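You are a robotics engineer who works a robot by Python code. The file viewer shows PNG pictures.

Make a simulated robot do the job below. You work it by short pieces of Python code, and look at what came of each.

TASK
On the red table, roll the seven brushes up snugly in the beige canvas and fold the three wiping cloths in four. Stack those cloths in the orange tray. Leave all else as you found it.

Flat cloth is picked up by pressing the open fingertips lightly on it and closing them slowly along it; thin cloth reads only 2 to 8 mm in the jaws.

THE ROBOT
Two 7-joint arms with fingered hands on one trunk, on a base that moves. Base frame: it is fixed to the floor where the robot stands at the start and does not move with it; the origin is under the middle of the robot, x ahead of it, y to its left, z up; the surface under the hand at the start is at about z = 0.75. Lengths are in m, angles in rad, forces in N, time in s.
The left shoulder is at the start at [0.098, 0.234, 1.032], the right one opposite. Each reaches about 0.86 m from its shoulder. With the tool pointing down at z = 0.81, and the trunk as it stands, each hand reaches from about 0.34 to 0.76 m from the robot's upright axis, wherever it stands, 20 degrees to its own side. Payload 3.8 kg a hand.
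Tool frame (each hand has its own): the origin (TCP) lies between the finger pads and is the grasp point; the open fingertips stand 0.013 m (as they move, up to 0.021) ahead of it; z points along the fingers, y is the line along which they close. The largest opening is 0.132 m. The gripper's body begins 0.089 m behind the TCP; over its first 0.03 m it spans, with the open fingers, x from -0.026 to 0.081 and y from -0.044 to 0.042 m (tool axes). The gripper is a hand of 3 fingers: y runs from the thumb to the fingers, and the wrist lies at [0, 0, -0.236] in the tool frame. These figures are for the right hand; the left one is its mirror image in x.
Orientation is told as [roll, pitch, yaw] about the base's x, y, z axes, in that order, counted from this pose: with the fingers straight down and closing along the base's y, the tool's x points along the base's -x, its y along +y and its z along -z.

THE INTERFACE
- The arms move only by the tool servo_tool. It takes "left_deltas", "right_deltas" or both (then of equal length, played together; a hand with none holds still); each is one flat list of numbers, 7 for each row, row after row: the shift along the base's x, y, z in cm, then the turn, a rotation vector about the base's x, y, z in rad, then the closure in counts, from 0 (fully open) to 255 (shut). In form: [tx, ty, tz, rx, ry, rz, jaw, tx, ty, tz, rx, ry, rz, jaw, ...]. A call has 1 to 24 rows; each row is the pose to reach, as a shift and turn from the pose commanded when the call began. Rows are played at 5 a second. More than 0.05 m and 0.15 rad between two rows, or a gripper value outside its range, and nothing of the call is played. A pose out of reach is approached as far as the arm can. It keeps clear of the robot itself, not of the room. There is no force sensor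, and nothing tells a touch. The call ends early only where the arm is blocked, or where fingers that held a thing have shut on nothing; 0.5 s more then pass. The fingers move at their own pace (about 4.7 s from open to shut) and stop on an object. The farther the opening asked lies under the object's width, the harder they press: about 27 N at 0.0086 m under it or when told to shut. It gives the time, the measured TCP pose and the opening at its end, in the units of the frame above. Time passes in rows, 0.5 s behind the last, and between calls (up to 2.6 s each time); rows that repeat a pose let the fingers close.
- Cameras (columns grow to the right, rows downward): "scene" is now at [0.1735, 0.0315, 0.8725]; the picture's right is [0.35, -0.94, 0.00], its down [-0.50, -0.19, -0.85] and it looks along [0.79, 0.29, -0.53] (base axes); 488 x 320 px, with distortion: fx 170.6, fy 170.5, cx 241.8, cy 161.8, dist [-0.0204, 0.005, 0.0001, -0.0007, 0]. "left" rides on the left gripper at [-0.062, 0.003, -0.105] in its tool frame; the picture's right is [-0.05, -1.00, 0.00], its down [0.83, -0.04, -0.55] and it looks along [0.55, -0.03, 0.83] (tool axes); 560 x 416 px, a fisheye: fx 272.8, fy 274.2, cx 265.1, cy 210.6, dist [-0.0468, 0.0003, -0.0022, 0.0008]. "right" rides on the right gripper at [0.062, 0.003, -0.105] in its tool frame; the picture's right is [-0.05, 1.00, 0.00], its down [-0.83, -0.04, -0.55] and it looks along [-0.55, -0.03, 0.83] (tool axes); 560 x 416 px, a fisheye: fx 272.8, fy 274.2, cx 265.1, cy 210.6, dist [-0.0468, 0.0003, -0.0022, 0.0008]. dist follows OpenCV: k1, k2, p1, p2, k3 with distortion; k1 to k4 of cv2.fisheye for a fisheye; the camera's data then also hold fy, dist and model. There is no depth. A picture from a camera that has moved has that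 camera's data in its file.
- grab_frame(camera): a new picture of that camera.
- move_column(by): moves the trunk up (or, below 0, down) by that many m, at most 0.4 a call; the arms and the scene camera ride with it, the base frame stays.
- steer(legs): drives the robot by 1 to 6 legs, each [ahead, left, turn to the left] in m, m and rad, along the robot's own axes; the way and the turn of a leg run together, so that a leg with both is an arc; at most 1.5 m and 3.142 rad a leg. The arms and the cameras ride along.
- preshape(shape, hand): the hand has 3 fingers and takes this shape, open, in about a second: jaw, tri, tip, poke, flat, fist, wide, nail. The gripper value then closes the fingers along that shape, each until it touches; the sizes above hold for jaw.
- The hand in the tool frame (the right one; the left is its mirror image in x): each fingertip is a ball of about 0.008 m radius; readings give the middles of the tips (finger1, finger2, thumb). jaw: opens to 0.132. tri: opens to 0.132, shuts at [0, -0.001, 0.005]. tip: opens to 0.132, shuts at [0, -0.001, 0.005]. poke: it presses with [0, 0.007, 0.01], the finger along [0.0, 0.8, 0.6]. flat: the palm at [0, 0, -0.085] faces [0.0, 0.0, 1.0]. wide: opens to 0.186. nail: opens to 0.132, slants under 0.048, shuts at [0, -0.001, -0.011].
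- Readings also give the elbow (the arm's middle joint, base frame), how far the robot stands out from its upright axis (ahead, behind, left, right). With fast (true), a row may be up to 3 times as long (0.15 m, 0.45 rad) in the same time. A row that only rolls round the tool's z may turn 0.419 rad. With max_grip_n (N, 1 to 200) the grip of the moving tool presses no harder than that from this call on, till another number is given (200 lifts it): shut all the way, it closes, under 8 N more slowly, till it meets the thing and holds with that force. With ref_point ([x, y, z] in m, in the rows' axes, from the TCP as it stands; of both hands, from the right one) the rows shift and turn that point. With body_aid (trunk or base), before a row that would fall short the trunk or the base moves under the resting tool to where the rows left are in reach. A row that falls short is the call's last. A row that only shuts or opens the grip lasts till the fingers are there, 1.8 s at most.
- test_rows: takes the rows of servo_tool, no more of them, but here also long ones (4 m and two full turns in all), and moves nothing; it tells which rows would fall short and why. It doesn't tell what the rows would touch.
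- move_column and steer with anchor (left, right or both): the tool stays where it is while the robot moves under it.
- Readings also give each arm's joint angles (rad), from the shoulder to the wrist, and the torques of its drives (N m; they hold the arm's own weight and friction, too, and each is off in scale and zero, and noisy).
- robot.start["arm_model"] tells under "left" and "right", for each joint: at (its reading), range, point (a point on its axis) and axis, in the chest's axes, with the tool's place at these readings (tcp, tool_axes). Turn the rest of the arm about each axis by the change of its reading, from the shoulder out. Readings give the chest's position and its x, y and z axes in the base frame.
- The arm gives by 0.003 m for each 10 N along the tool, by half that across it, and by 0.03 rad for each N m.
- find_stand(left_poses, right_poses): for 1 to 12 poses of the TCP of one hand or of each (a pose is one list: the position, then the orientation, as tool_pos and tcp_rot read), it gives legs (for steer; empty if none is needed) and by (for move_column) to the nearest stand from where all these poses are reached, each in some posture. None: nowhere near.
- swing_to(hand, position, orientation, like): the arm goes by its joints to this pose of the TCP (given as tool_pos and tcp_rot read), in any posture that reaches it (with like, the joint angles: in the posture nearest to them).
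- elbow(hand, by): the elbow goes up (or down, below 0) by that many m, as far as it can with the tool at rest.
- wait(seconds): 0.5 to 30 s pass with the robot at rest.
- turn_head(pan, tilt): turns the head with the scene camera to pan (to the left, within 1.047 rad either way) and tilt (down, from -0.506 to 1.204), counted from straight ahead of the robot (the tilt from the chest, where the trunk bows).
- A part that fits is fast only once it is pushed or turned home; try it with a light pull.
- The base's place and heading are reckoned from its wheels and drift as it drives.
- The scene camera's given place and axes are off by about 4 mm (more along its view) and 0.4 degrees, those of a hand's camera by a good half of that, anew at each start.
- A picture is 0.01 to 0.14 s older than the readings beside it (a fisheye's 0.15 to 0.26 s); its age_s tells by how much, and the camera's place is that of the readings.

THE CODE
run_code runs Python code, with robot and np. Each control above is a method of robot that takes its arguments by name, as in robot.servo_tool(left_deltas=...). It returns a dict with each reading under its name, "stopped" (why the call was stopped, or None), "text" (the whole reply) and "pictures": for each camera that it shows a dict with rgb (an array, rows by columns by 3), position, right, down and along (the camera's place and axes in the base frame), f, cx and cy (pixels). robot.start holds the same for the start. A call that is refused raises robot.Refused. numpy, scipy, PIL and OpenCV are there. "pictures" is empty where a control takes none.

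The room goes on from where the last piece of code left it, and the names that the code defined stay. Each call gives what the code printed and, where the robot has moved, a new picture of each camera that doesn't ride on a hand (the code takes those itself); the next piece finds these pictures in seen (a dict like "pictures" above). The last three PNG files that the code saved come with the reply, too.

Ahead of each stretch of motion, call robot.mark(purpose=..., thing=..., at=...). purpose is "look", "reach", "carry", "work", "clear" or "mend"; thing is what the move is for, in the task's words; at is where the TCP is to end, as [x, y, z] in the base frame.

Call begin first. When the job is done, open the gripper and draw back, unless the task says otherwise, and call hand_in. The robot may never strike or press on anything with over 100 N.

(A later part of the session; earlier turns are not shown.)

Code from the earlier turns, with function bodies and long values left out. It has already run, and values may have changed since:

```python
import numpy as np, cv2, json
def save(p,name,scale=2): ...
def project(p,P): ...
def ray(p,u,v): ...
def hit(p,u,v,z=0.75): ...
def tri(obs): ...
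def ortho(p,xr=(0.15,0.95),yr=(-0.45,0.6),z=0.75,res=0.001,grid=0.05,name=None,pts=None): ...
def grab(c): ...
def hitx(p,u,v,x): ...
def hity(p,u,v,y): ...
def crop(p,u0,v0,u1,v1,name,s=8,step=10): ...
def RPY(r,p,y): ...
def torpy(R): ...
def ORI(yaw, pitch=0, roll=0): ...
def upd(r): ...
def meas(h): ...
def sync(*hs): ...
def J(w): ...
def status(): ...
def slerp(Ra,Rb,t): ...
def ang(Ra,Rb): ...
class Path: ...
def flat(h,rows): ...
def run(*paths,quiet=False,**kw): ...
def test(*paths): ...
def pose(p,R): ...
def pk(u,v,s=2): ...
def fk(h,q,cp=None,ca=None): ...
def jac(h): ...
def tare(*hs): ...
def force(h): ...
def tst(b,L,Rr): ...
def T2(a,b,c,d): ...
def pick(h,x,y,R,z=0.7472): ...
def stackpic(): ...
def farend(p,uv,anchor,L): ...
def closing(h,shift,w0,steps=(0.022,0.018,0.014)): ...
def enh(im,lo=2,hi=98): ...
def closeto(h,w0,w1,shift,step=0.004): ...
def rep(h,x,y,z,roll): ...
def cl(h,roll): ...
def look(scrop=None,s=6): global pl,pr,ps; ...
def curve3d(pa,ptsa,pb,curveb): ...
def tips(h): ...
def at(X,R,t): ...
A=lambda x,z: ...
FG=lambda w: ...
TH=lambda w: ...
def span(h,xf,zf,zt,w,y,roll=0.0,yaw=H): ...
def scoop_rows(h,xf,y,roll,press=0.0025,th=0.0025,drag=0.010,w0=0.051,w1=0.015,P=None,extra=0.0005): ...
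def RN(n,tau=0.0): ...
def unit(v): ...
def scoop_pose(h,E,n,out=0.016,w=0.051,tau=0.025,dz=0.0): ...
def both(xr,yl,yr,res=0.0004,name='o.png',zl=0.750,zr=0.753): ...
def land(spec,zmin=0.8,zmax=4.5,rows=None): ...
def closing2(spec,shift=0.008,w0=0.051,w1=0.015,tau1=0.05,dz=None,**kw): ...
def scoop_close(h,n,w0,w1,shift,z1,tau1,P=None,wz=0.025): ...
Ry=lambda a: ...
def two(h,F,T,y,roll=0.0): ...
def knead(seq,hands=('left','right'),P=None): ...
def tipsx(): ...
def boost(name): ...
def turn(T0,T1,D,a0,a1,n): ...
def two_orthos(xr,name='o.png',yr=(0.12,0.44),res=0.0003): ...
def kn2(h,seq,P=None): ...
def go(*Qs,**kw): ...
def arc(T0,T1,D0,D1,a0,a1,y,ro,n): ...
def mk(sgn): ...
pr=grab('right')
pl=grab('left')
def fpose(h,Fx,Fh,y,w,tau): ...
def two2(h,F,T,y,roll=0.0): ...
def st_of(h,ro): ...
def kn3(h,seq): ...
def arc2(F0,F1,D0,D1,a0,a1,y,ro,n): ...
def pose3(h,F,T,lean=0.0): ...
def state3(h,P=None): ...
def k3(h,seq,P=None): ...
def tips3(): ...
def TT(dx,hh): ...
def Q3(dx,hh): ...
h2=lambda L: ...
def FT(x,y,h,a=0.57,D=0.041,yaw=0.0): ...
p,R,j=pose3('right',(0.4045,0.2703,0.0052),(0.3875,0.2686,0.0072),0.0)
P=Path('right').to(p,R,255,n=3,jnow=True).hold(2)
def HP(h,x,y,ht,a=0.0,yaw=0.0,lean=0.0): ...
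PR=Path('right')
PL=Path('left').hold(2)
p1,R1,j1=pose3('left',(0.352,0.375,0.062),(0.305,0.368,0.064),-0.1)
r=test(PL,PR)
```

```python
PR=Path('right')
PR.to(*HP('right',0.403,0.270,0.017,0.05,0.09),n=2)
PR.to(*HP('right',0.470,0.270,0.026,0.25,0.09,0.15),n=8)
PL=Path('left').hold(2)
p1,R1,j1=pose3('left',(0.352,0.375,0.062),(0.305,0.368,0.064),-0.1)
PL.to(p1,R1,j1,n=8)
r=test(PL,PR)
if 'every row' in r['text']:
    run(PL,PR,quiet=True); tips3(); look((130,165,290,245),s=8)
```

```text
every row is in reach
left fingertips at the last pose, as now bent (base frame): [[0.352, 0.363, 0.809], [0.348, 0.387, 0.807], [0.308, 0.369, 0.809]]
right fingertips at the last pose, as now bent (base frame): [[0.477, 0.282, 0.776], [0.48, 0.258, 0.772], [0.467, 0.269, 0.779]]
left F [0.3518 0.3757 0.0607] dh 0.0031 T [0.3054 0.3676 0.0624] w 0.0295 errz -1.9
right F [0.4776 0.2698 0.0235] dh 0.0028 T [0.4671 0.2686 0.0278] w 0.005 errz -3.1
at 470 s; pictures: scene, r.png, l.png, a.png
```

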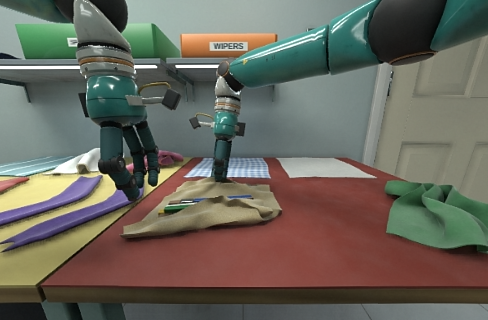

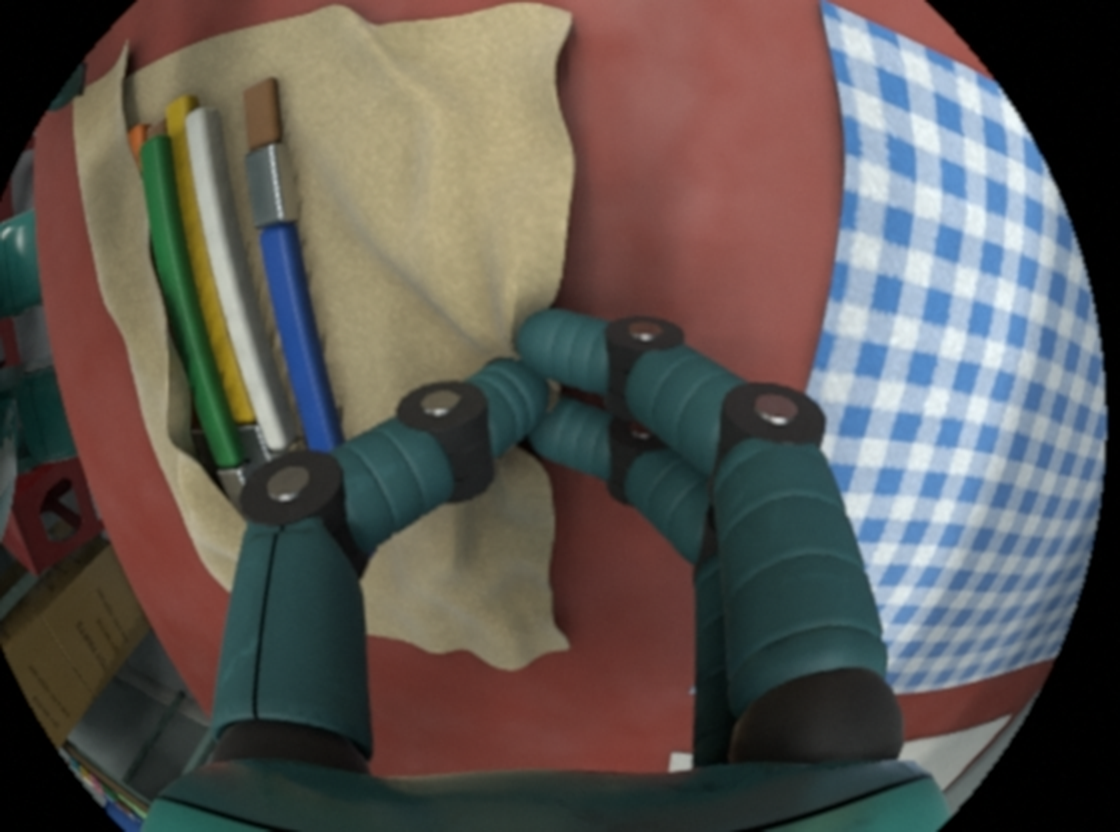

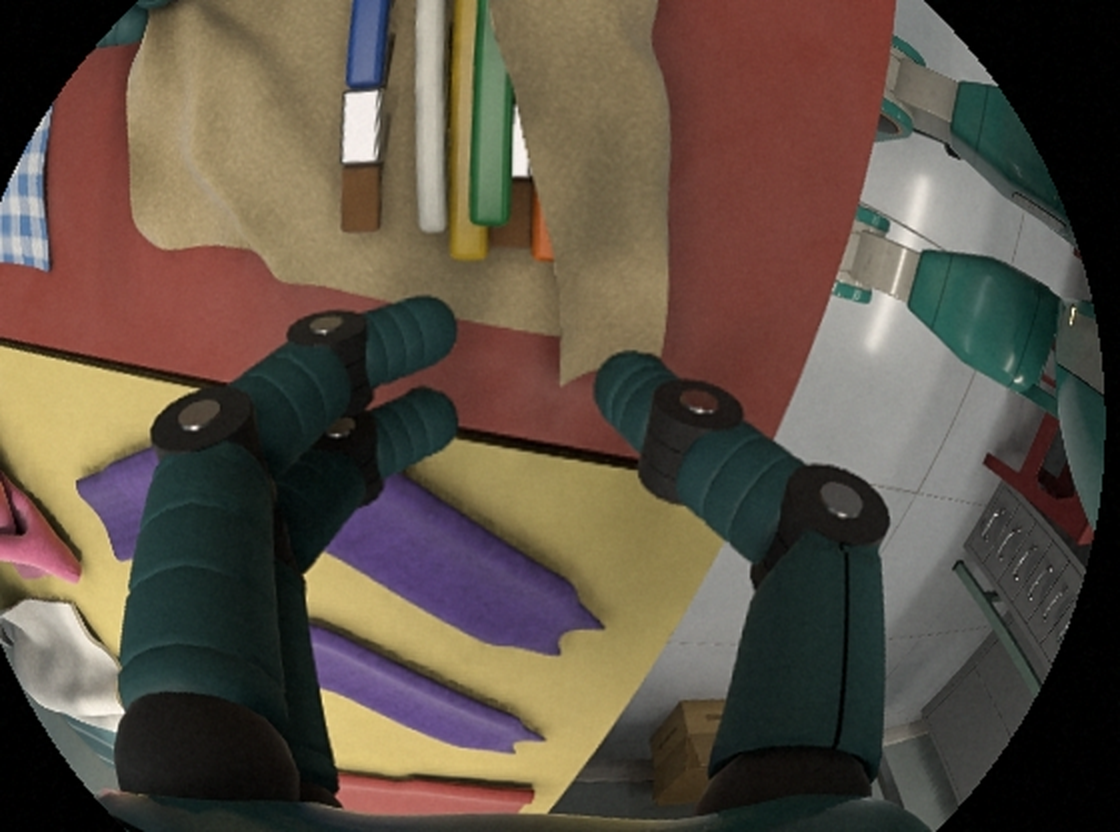

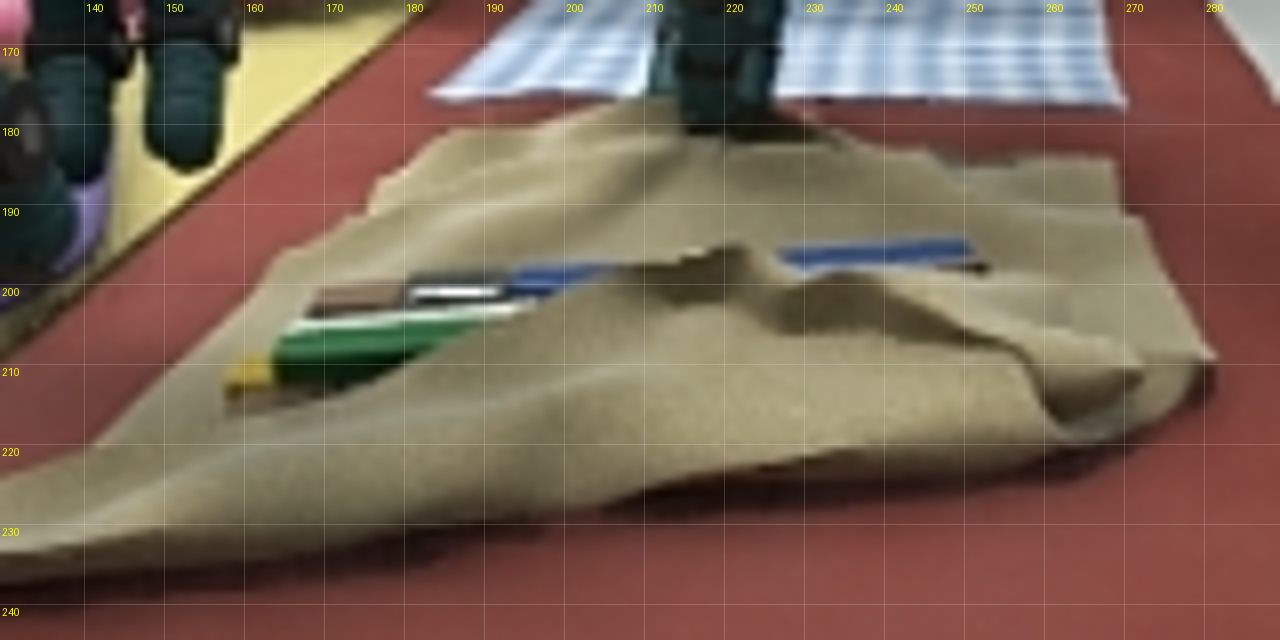

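```python
crop(pl,200,0,350,210,'b.png',s=5); crop(pr,20,10,170,260,'c.png',s=5)
print('near L-R'); _=curve3d(pl,h2([(561,384),(560,340),(558,290),(550,250),(535,185),(518,110),(503,50),(491,3)]),pr,h2([(128,40),(125,70),(126,110),(132,140),(145,190),(150,240),(158,290),(170,335),(185,370),(192,420)]))
for n,(a,b) in {'green':((488,222),(157,138)),'white':((431,230),(204,111)),'yellow':((468,259),(181,98)),'blue':((361,229),(260,80)),'orange':((543,258),(140,127))}.items():
    print(n,tri([(pl,*h2([a])[0]),(pr,*h2([b])[0])]))
```

```text
near L-R
(280.25, 191.75) [0.3132 0.392  0.7557] 0.0011
(279.75, 169.75) [0.3175 0.3772 0.7584] 0.0001
(278.75, 144.75) [0.3219 0.3606 0.7599] 0.0
(274.75, 124.75) [0.327  0.3486 0.7611] 0.0001
(267.25, 92.25) [0.3355 0.3302 0.7624] 0.0002
(258.75, 54.75) [0.3448 0.309  0.7675] 0.0001
(251.25, 24.75) [0.3522 0.2924 0.7725] 0.0002
(245.25, 1.25) [0.3581 0.2794 0.7755] 0.0001
green (array([0.34663804, 0.34238916, 0.76402198]), [0.000988040388156299, 0.0009880403881562523])
white (array([0.36360787, 0.34805411, 0.75749251]), [0.0014927214935852133, 0.0014927214935852716])
yellow (array([0.35081794, 0.35575043, 0.75657885]), [0.001198292167017794, 0.001198292167017719])
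blue (array([0.38637607, 0.35204208, 0.75612809]), [0.0004255723741560948, 0.0004255723741560327])
orange (array([0.32820218, 0.35092713, 0.75717375]), [0.0012662586387047774, 0.0012662586387048075])
at 470 s; pictures: b.png, c.png
```

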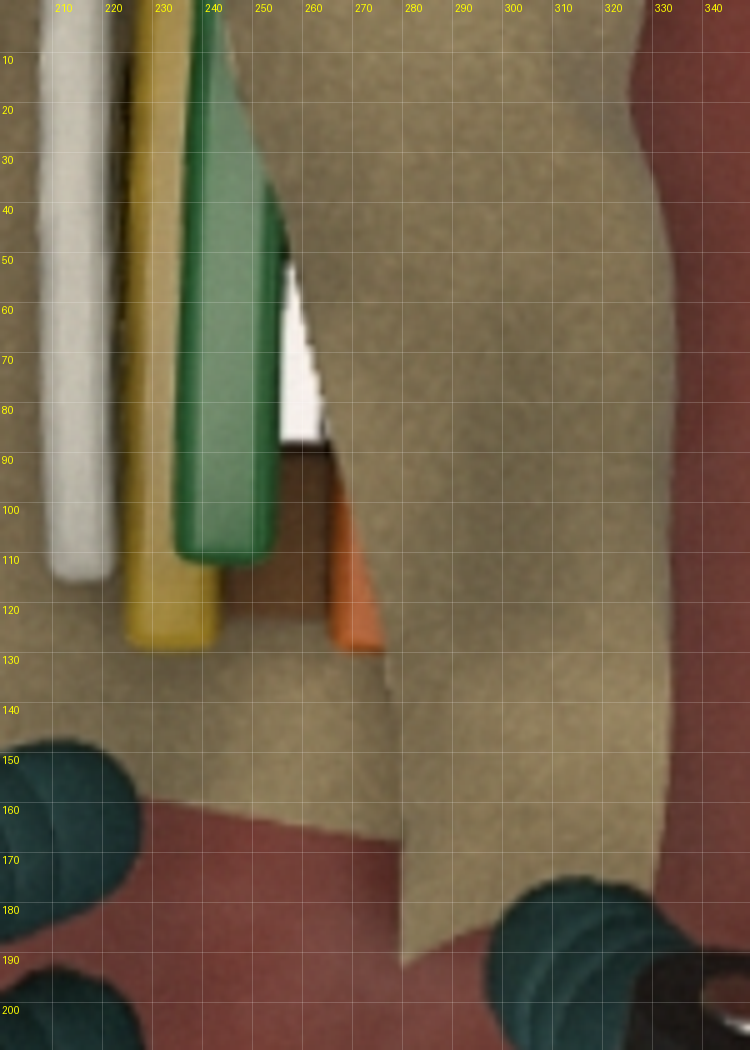

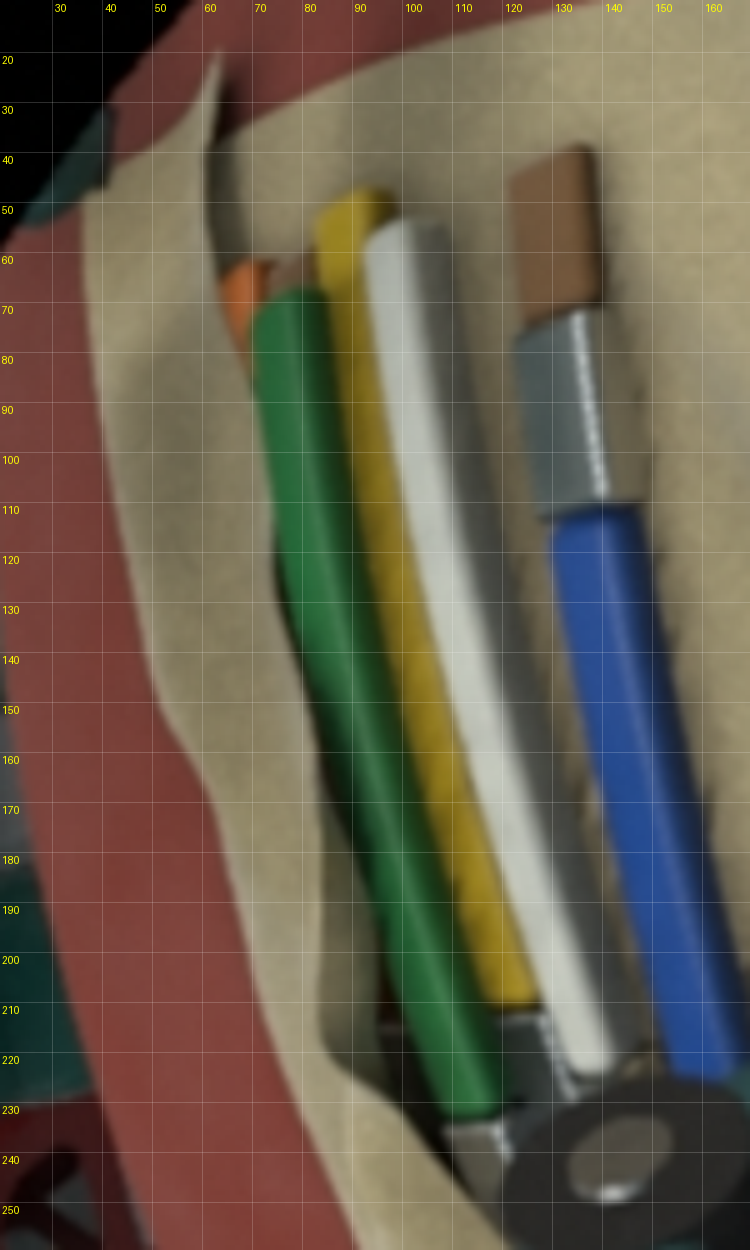

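```python
robot.mark(purpose='reach',thing='near edge of the beige canvas',at=[0.352,0.26,0.79])
p1,R1,j1=pose3('left',(0.380,0.264,0.046),(0.327,0.255,0.040),0.0)
PL=Path('left').to(p1,R1,j1,n=5,via=[np.array([0.345,0.28,0.815])])
r=test(PL)
if 'every row' in r['text']:
    run(PL,quiet=True); tips3(); look((170,170,270,230),s=12)
```

```text
every row is in reach
left fingertips at the last pose, as now bent (base frame): [[0.379, 0.252, 0.792], [0.375, 0.276, 0.792], [0.331, 0.256, 0.786]]
left F [0.3805 0.2643 0.0435] dh -0.0009 T [0.3286 0.2554 0.0376] w 0.0356 errz -2.3
right F [0.4782 0.2701 0.0237] dh 0.0028 T [0.4677 0.269  0.028 ] w 0.005 errz -2.9
at 472 s; pictures: scene, r.png, l.png, a.png
```

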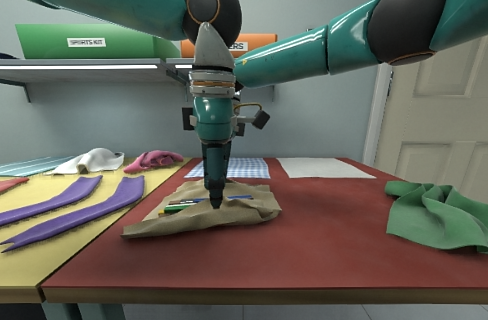

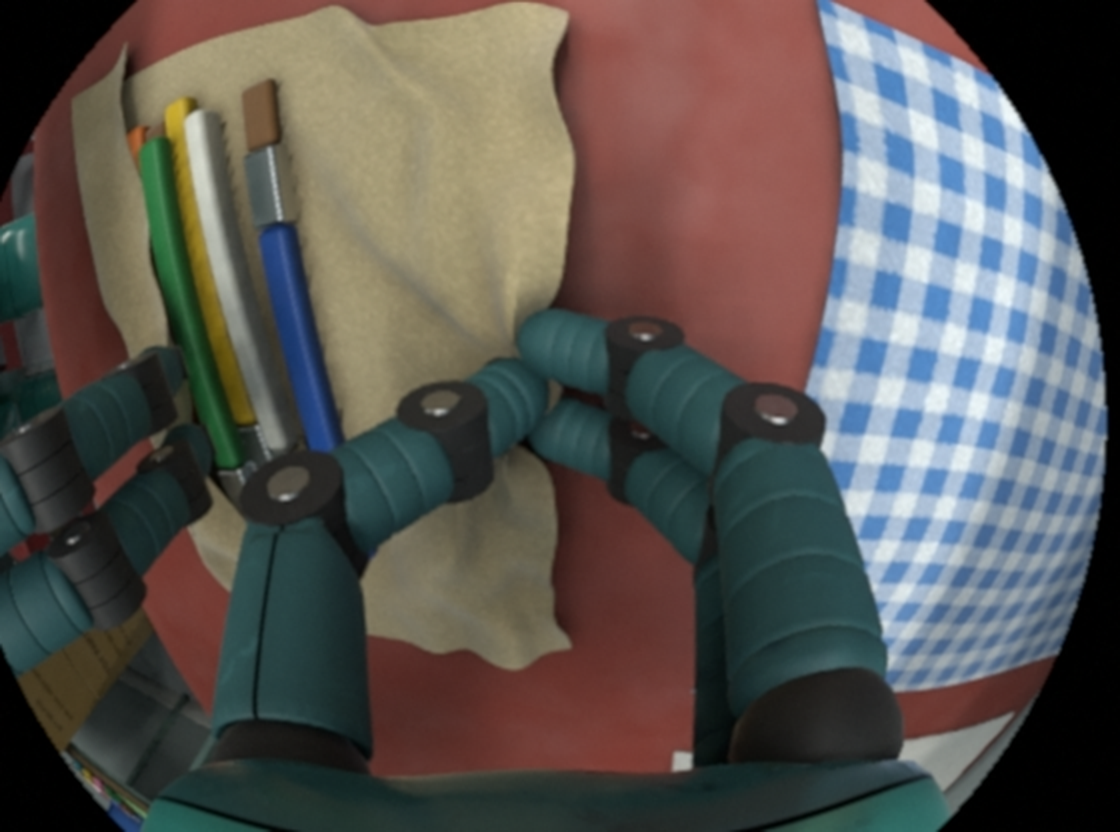

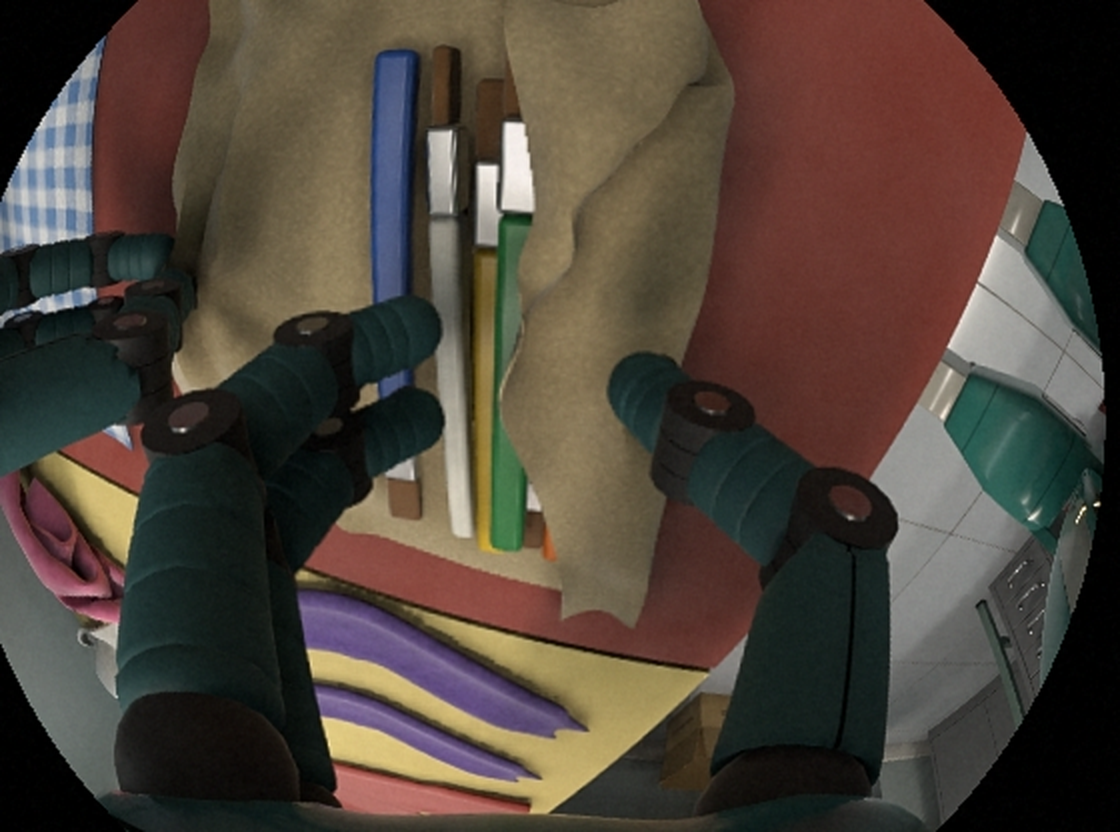

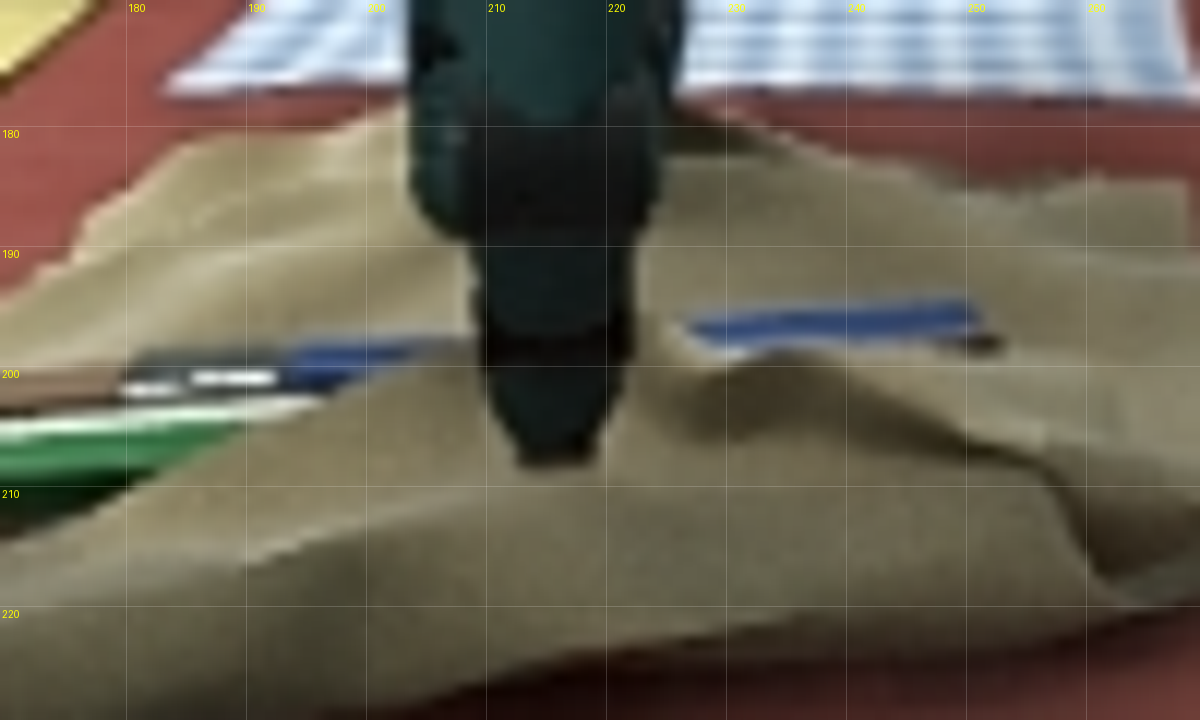

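```python
for (u,v) in h2([(510,440),(500,400),(515,360),(523,320),(523,270)]): print(hit(pl,u,v,0.7475+0.029).round(4))
print('fold',hit(pl,*h2([(697,320)])[0],0.7475+0.012).round(4))
print('green',hit(pl,*h2([(510,300)])[0],0.7475+0.018).round(4), 'white',hit(pl,*h2([(450,300)])[0],0.7475+0.013).round(4))
P=k3('left',[((0.379,0.264,0.030),(0.327,0.255,0.024),0.0,2),((0.378,0.264,0.0285),(0.327,0.255,0.0205),0.0,1)])
run(P,quiet=True); tips3(); look((170,170,270,230),s=12)
```

```text
[0.356  0.2862 0.7765]
[0.3611 0.2745 0.7765]
[0.3597 0.2618 0.7765]
[0.36   0.2506 0.7765]
[0.3627 0.2382 0.7765]
fold [0.3155 0.2441 0.7595]
green [0.3652 0.251  0.7655] white [0.382  0.2573 0.7605]
left F [0.3786 0.264  0.0273] dh -0.0005 T [0.3272 0.2555 0.0188] w 0.034 errz -1.3
right F [0.4782 0.27   0.0239] dh 0.0028 T [0.4678 0.2689 0.0282] w 0.005 errz -2.7
at 473 s; pictures: scene, r.png, l.png, a.png
```

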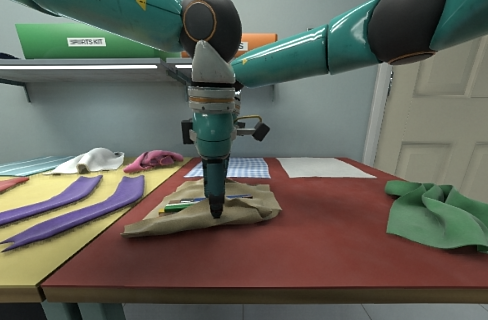

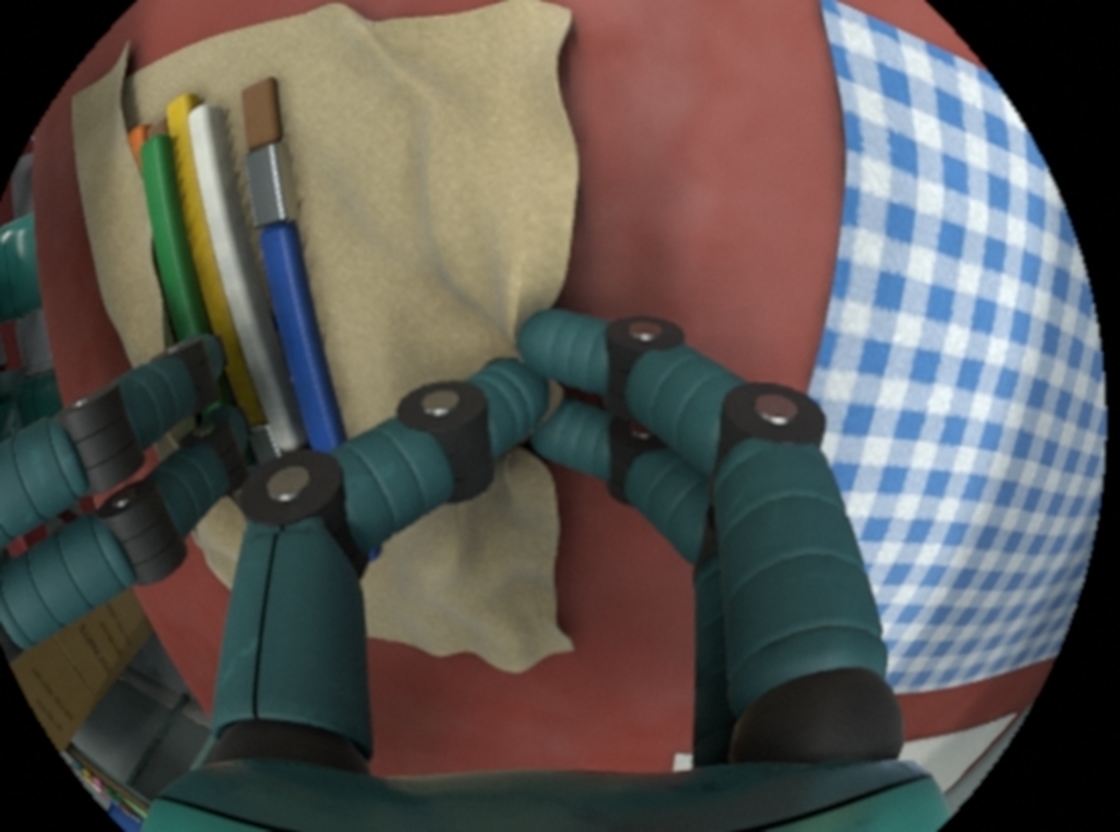

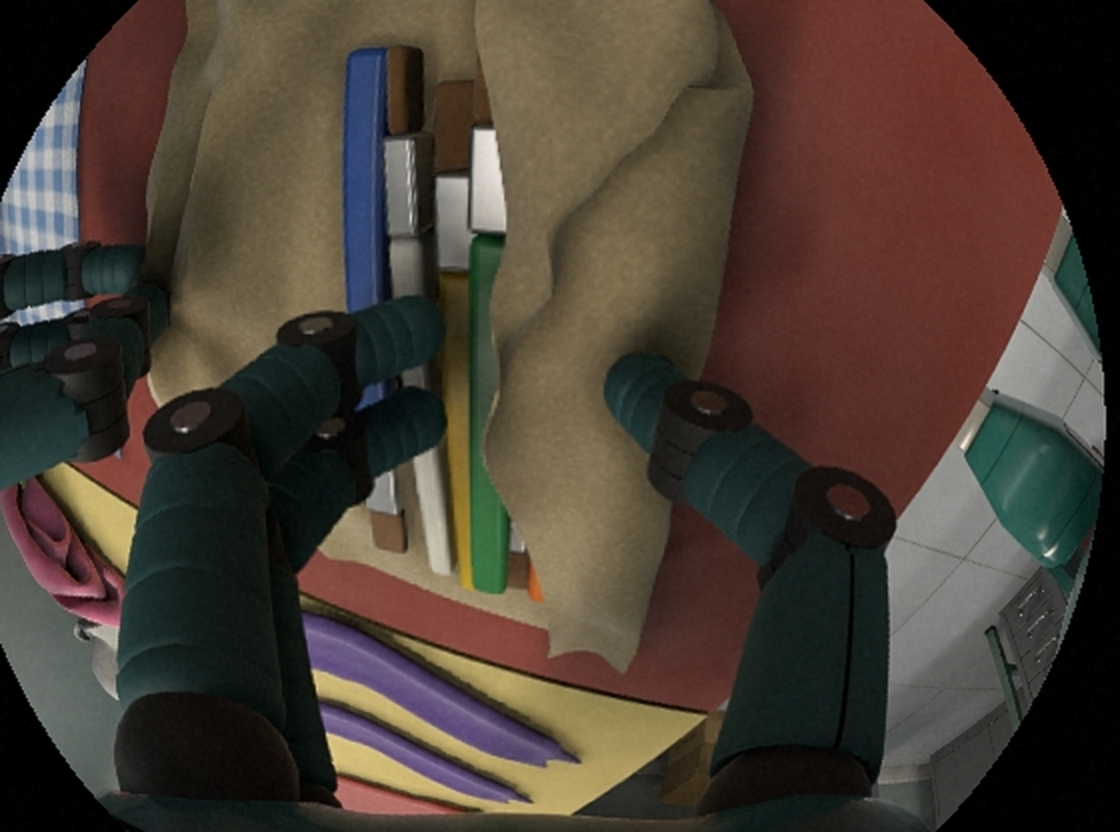

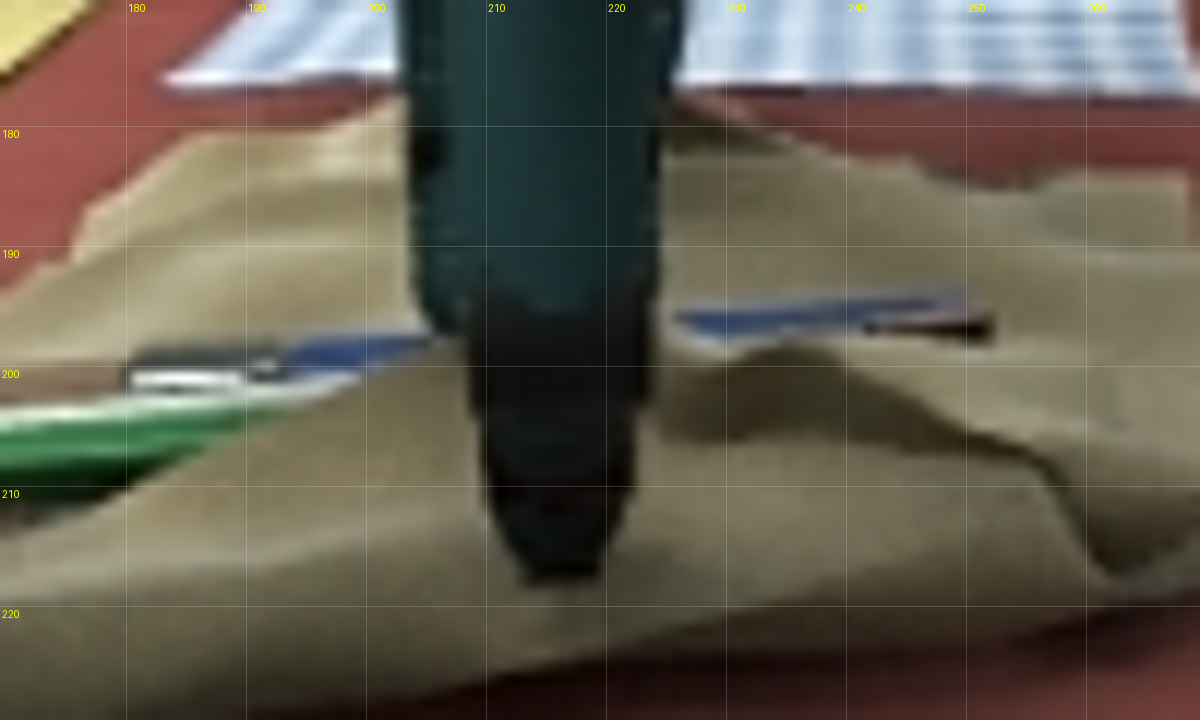

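```python
P=k3('left',[((0.3605,0.2615,0.0275),(0.331,0.2562,0.0205),0.0,5)])
run(P,quiet=True); tips3(); look((170,170,270,230),s=12); crop(pl,215,120,335,260,'b.png',s=7)
```

```text
left F [0.3531 0.2609 0.0271] dh 0.0002 T [0.341  0.2582 0.027 ] w 0.0119 errz -1.4
right F [0.4782 0.27   0.0237] dh 0.0028 T [0.4677 0.2689 0.028 ] w 0.005 errz -2.9
at 475 s; pictures: scene, l.png, a.png, b.png
```

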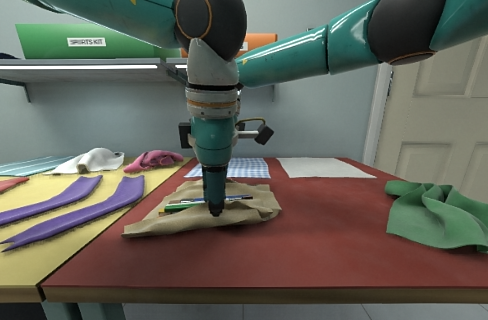

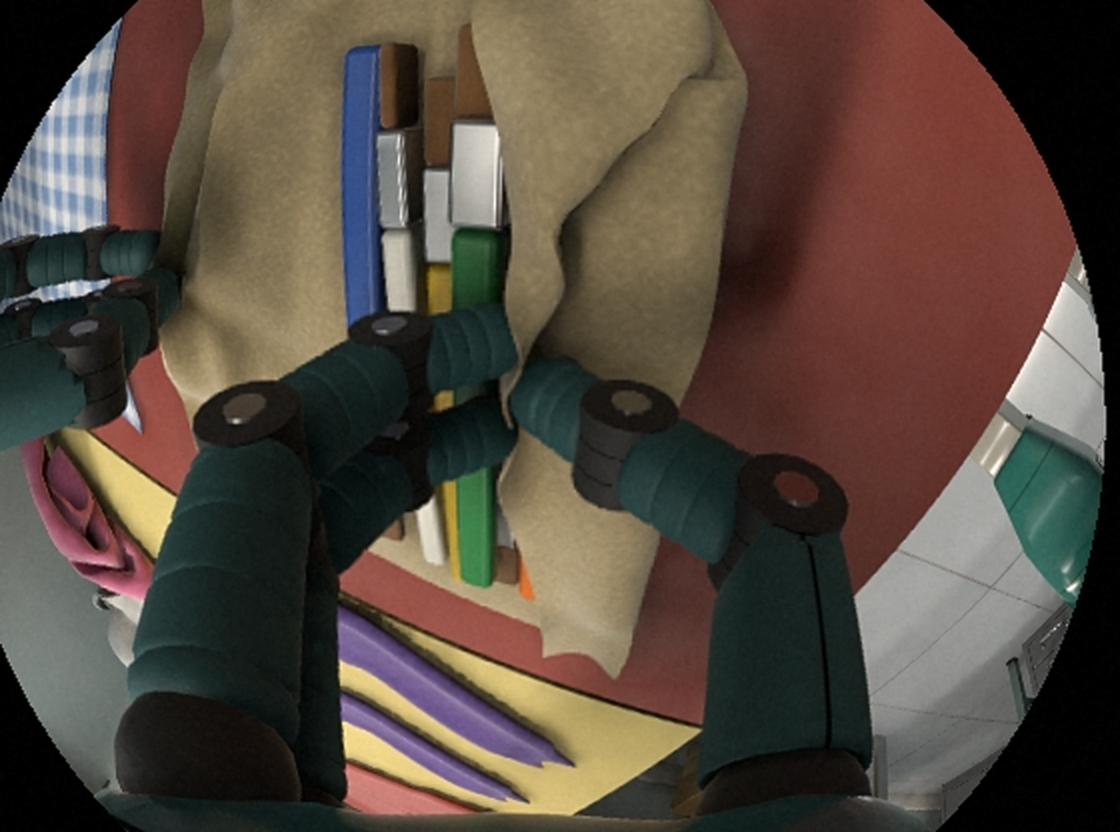

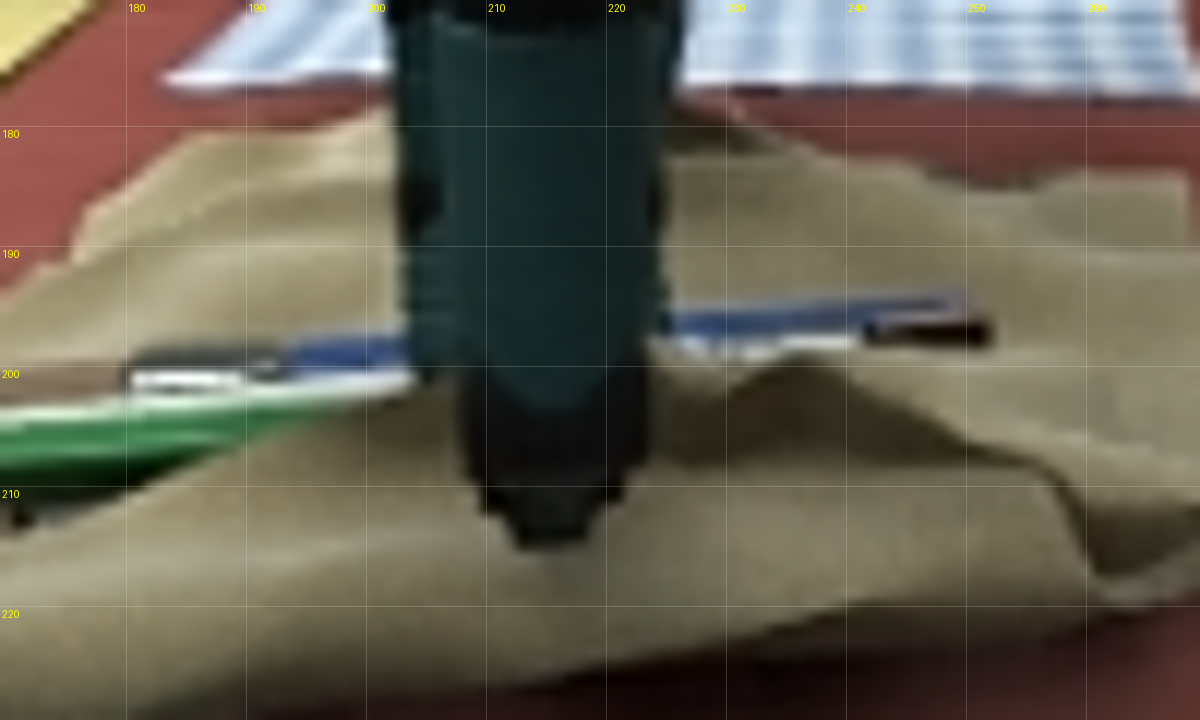

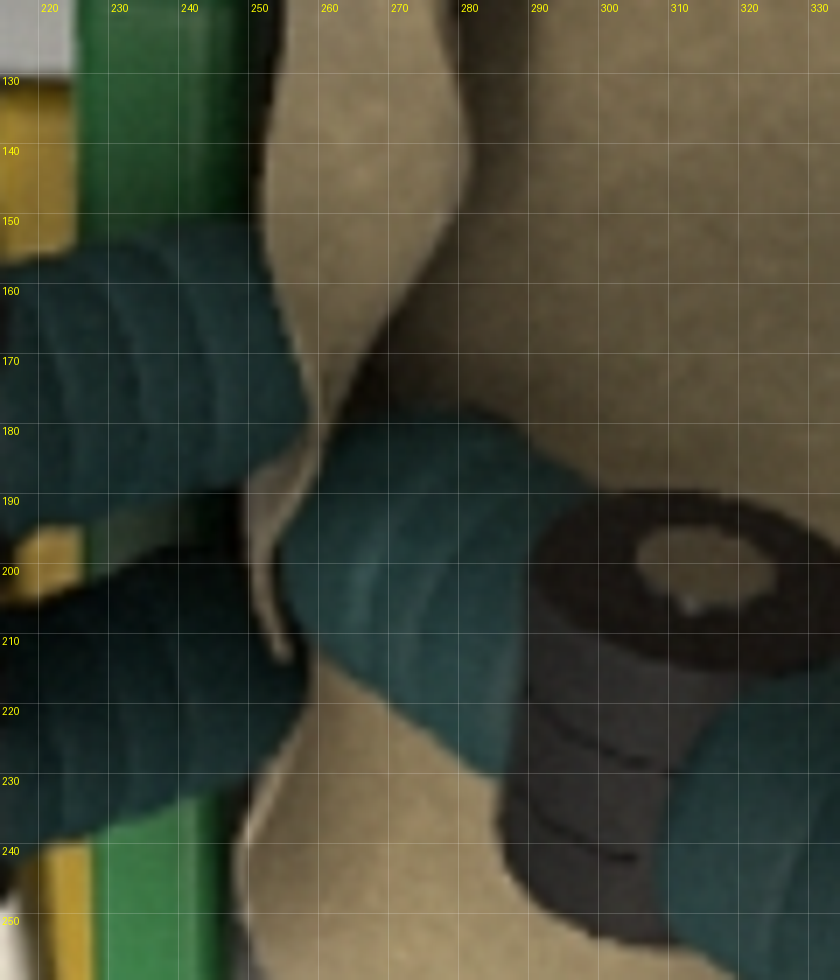

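```python
P=Path('left').to(j=255,n=1).hold(1)
run(P,max_grip_n=20,quiet=True); tips3()
robot.mark(purpose='work',thing='near flap of the beige canvas',at=[0.338,0.258,0.795])
P=Path('left').to(*HP('left',0.340,0.2585,0.042,-0.15,0.17),n=3)
run(P,quiet=True); tips3(); look((130,165,290,245),s=8)
```

```text
left F [0.3506 0.26   0.0216] dh -0.0001 T [0.342  0.2593 0.0206] w 0.0 errz -1.9
right F [0.4782 0.27   0.0236] dh 0.0028 T [0.4678 0.2689 0.0279] w 0.005 errz -3.0
left F [0.3425 0.2595 0.0399] dh -0.001 T [0.3359 0.2589 0.0402] w 0.0 errz -1.4
right F [0.4782 0.2699 0.0237] dh 0.0028 T [0.4677 0.2688 0.028 ] w 0.005 errz -2.9
at 477 s; pictures: scene, r.png, l.png, a.png
```

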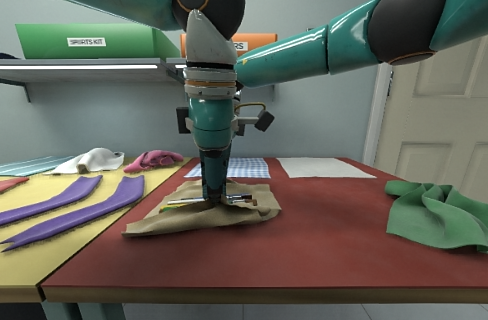

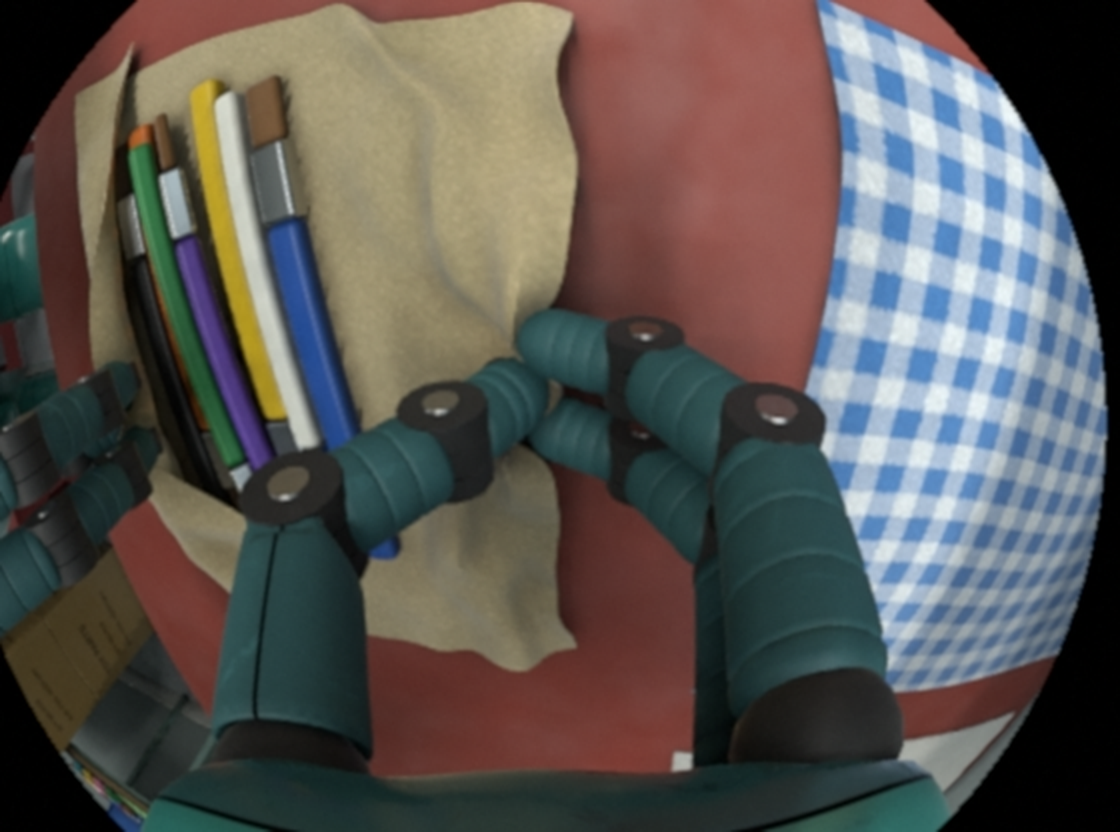

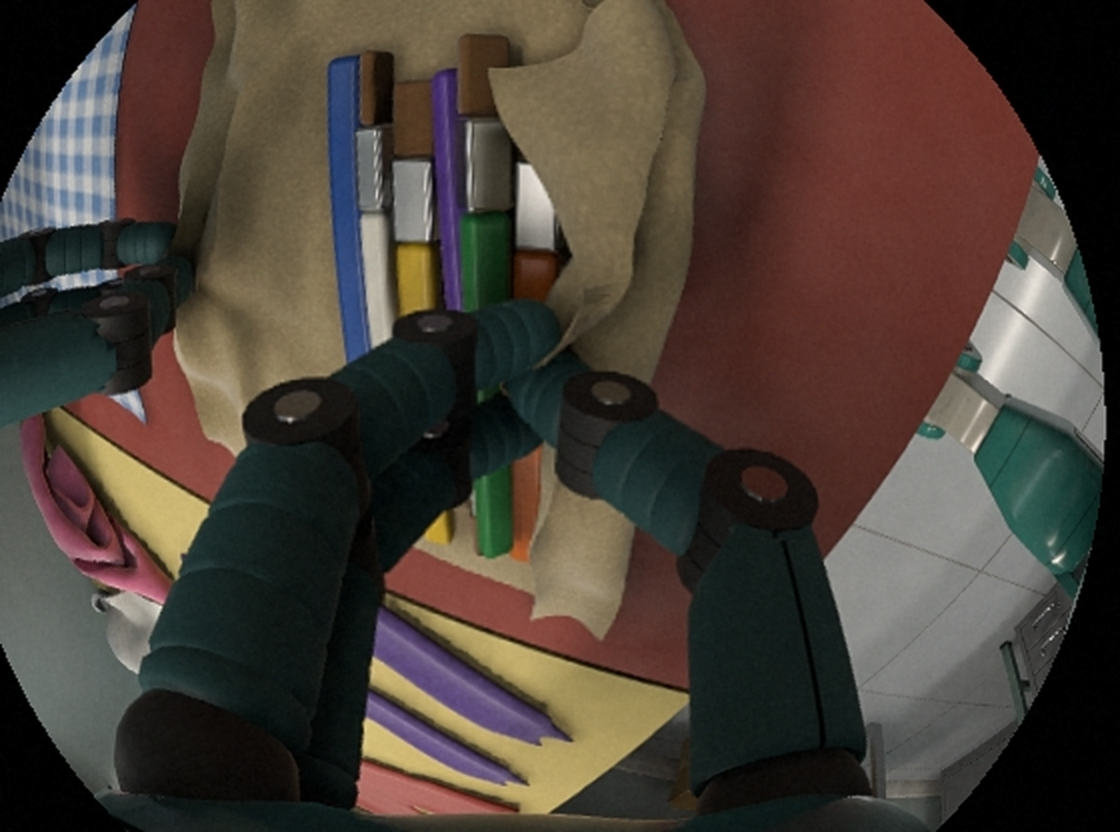

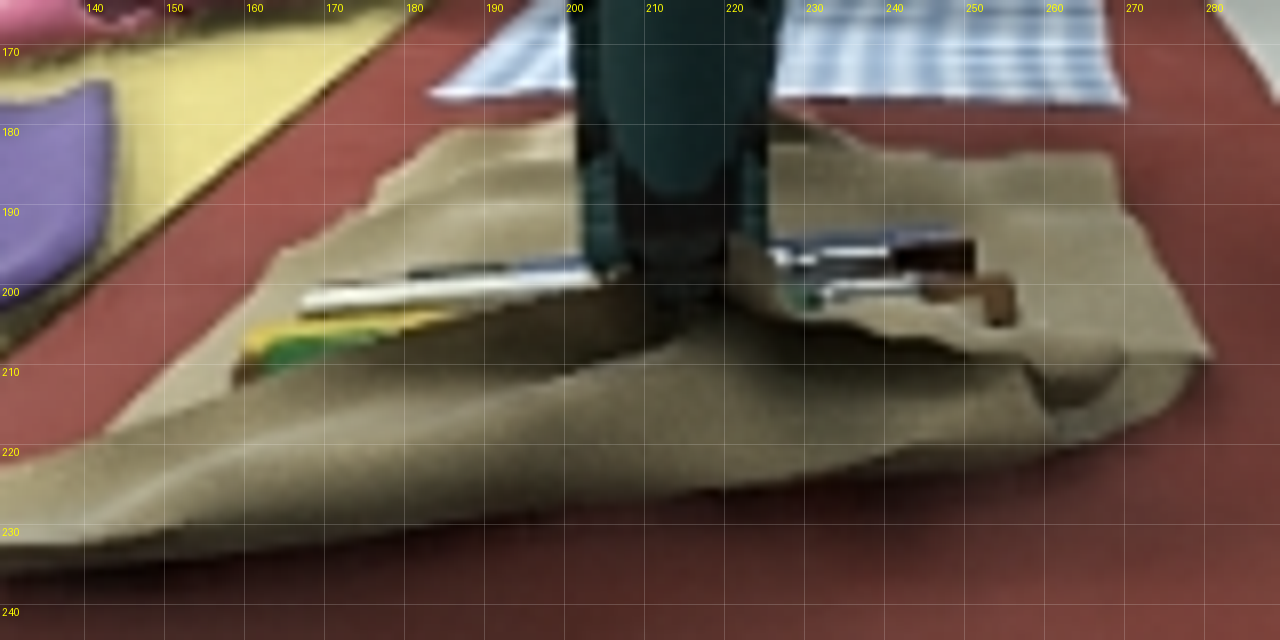

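```python
def CL(x,off): return 0.275+off+0.17*(x-0.37)
robot.mark(purpose='work',thing='beige canvas',at=[0.395,0.263,0.838])
PL=Path('left').to(*HP('left',0.315,CL(0.315,-0.011),0.044,-0.1,0.17),n=2).to(*HP('left',0.290,CL(0.29,-0.011),0.032,-0.03,0.17),n=3)
PR=Path('right').to(*HP('right',0.452,CL(0.452,-0.020),0.052,0.35,0.14,0.12),n=3).to(*HP('right',0.425,CL(0.425,-0.018),0.074,0.45,0.17,0.08),n=4).to(*HP('right',0.398,CL(0.398,-0.016),0.086,0.55,0.17,0.05),n=4)
r=test(PL,PR)
if 'every row' in r['text']:
    run(PL,PR,quiet=True); tips3(); look((130,140,290,245),s=7)
```

```text
every row is in reach
left fingertips at the last pose, as now bent (base frame): [[0.294, 0.239, 0.776], [0.291, 0.263, 0.777], [0.286, 0.25, 0.778]]
right fingertips at the last pose, as now bent (base frame): [[0.404, 0.276, 0.833], [0.408, 0.253, 0.831], [0.398, 0.263, 0.839]]
left F [0.2929 0.2514 0.0294] dh -0.001 T [0.2871 0.2504 0.0303] w 0.0 errz -1.7
right F [0.4058 0.2644 0.0817] dh 0.0007 T [0.3972 0.263  0.0889] w 0.005 errz -2.9
at 480 s; pictures: scene, r.png, l.png, a.png
```

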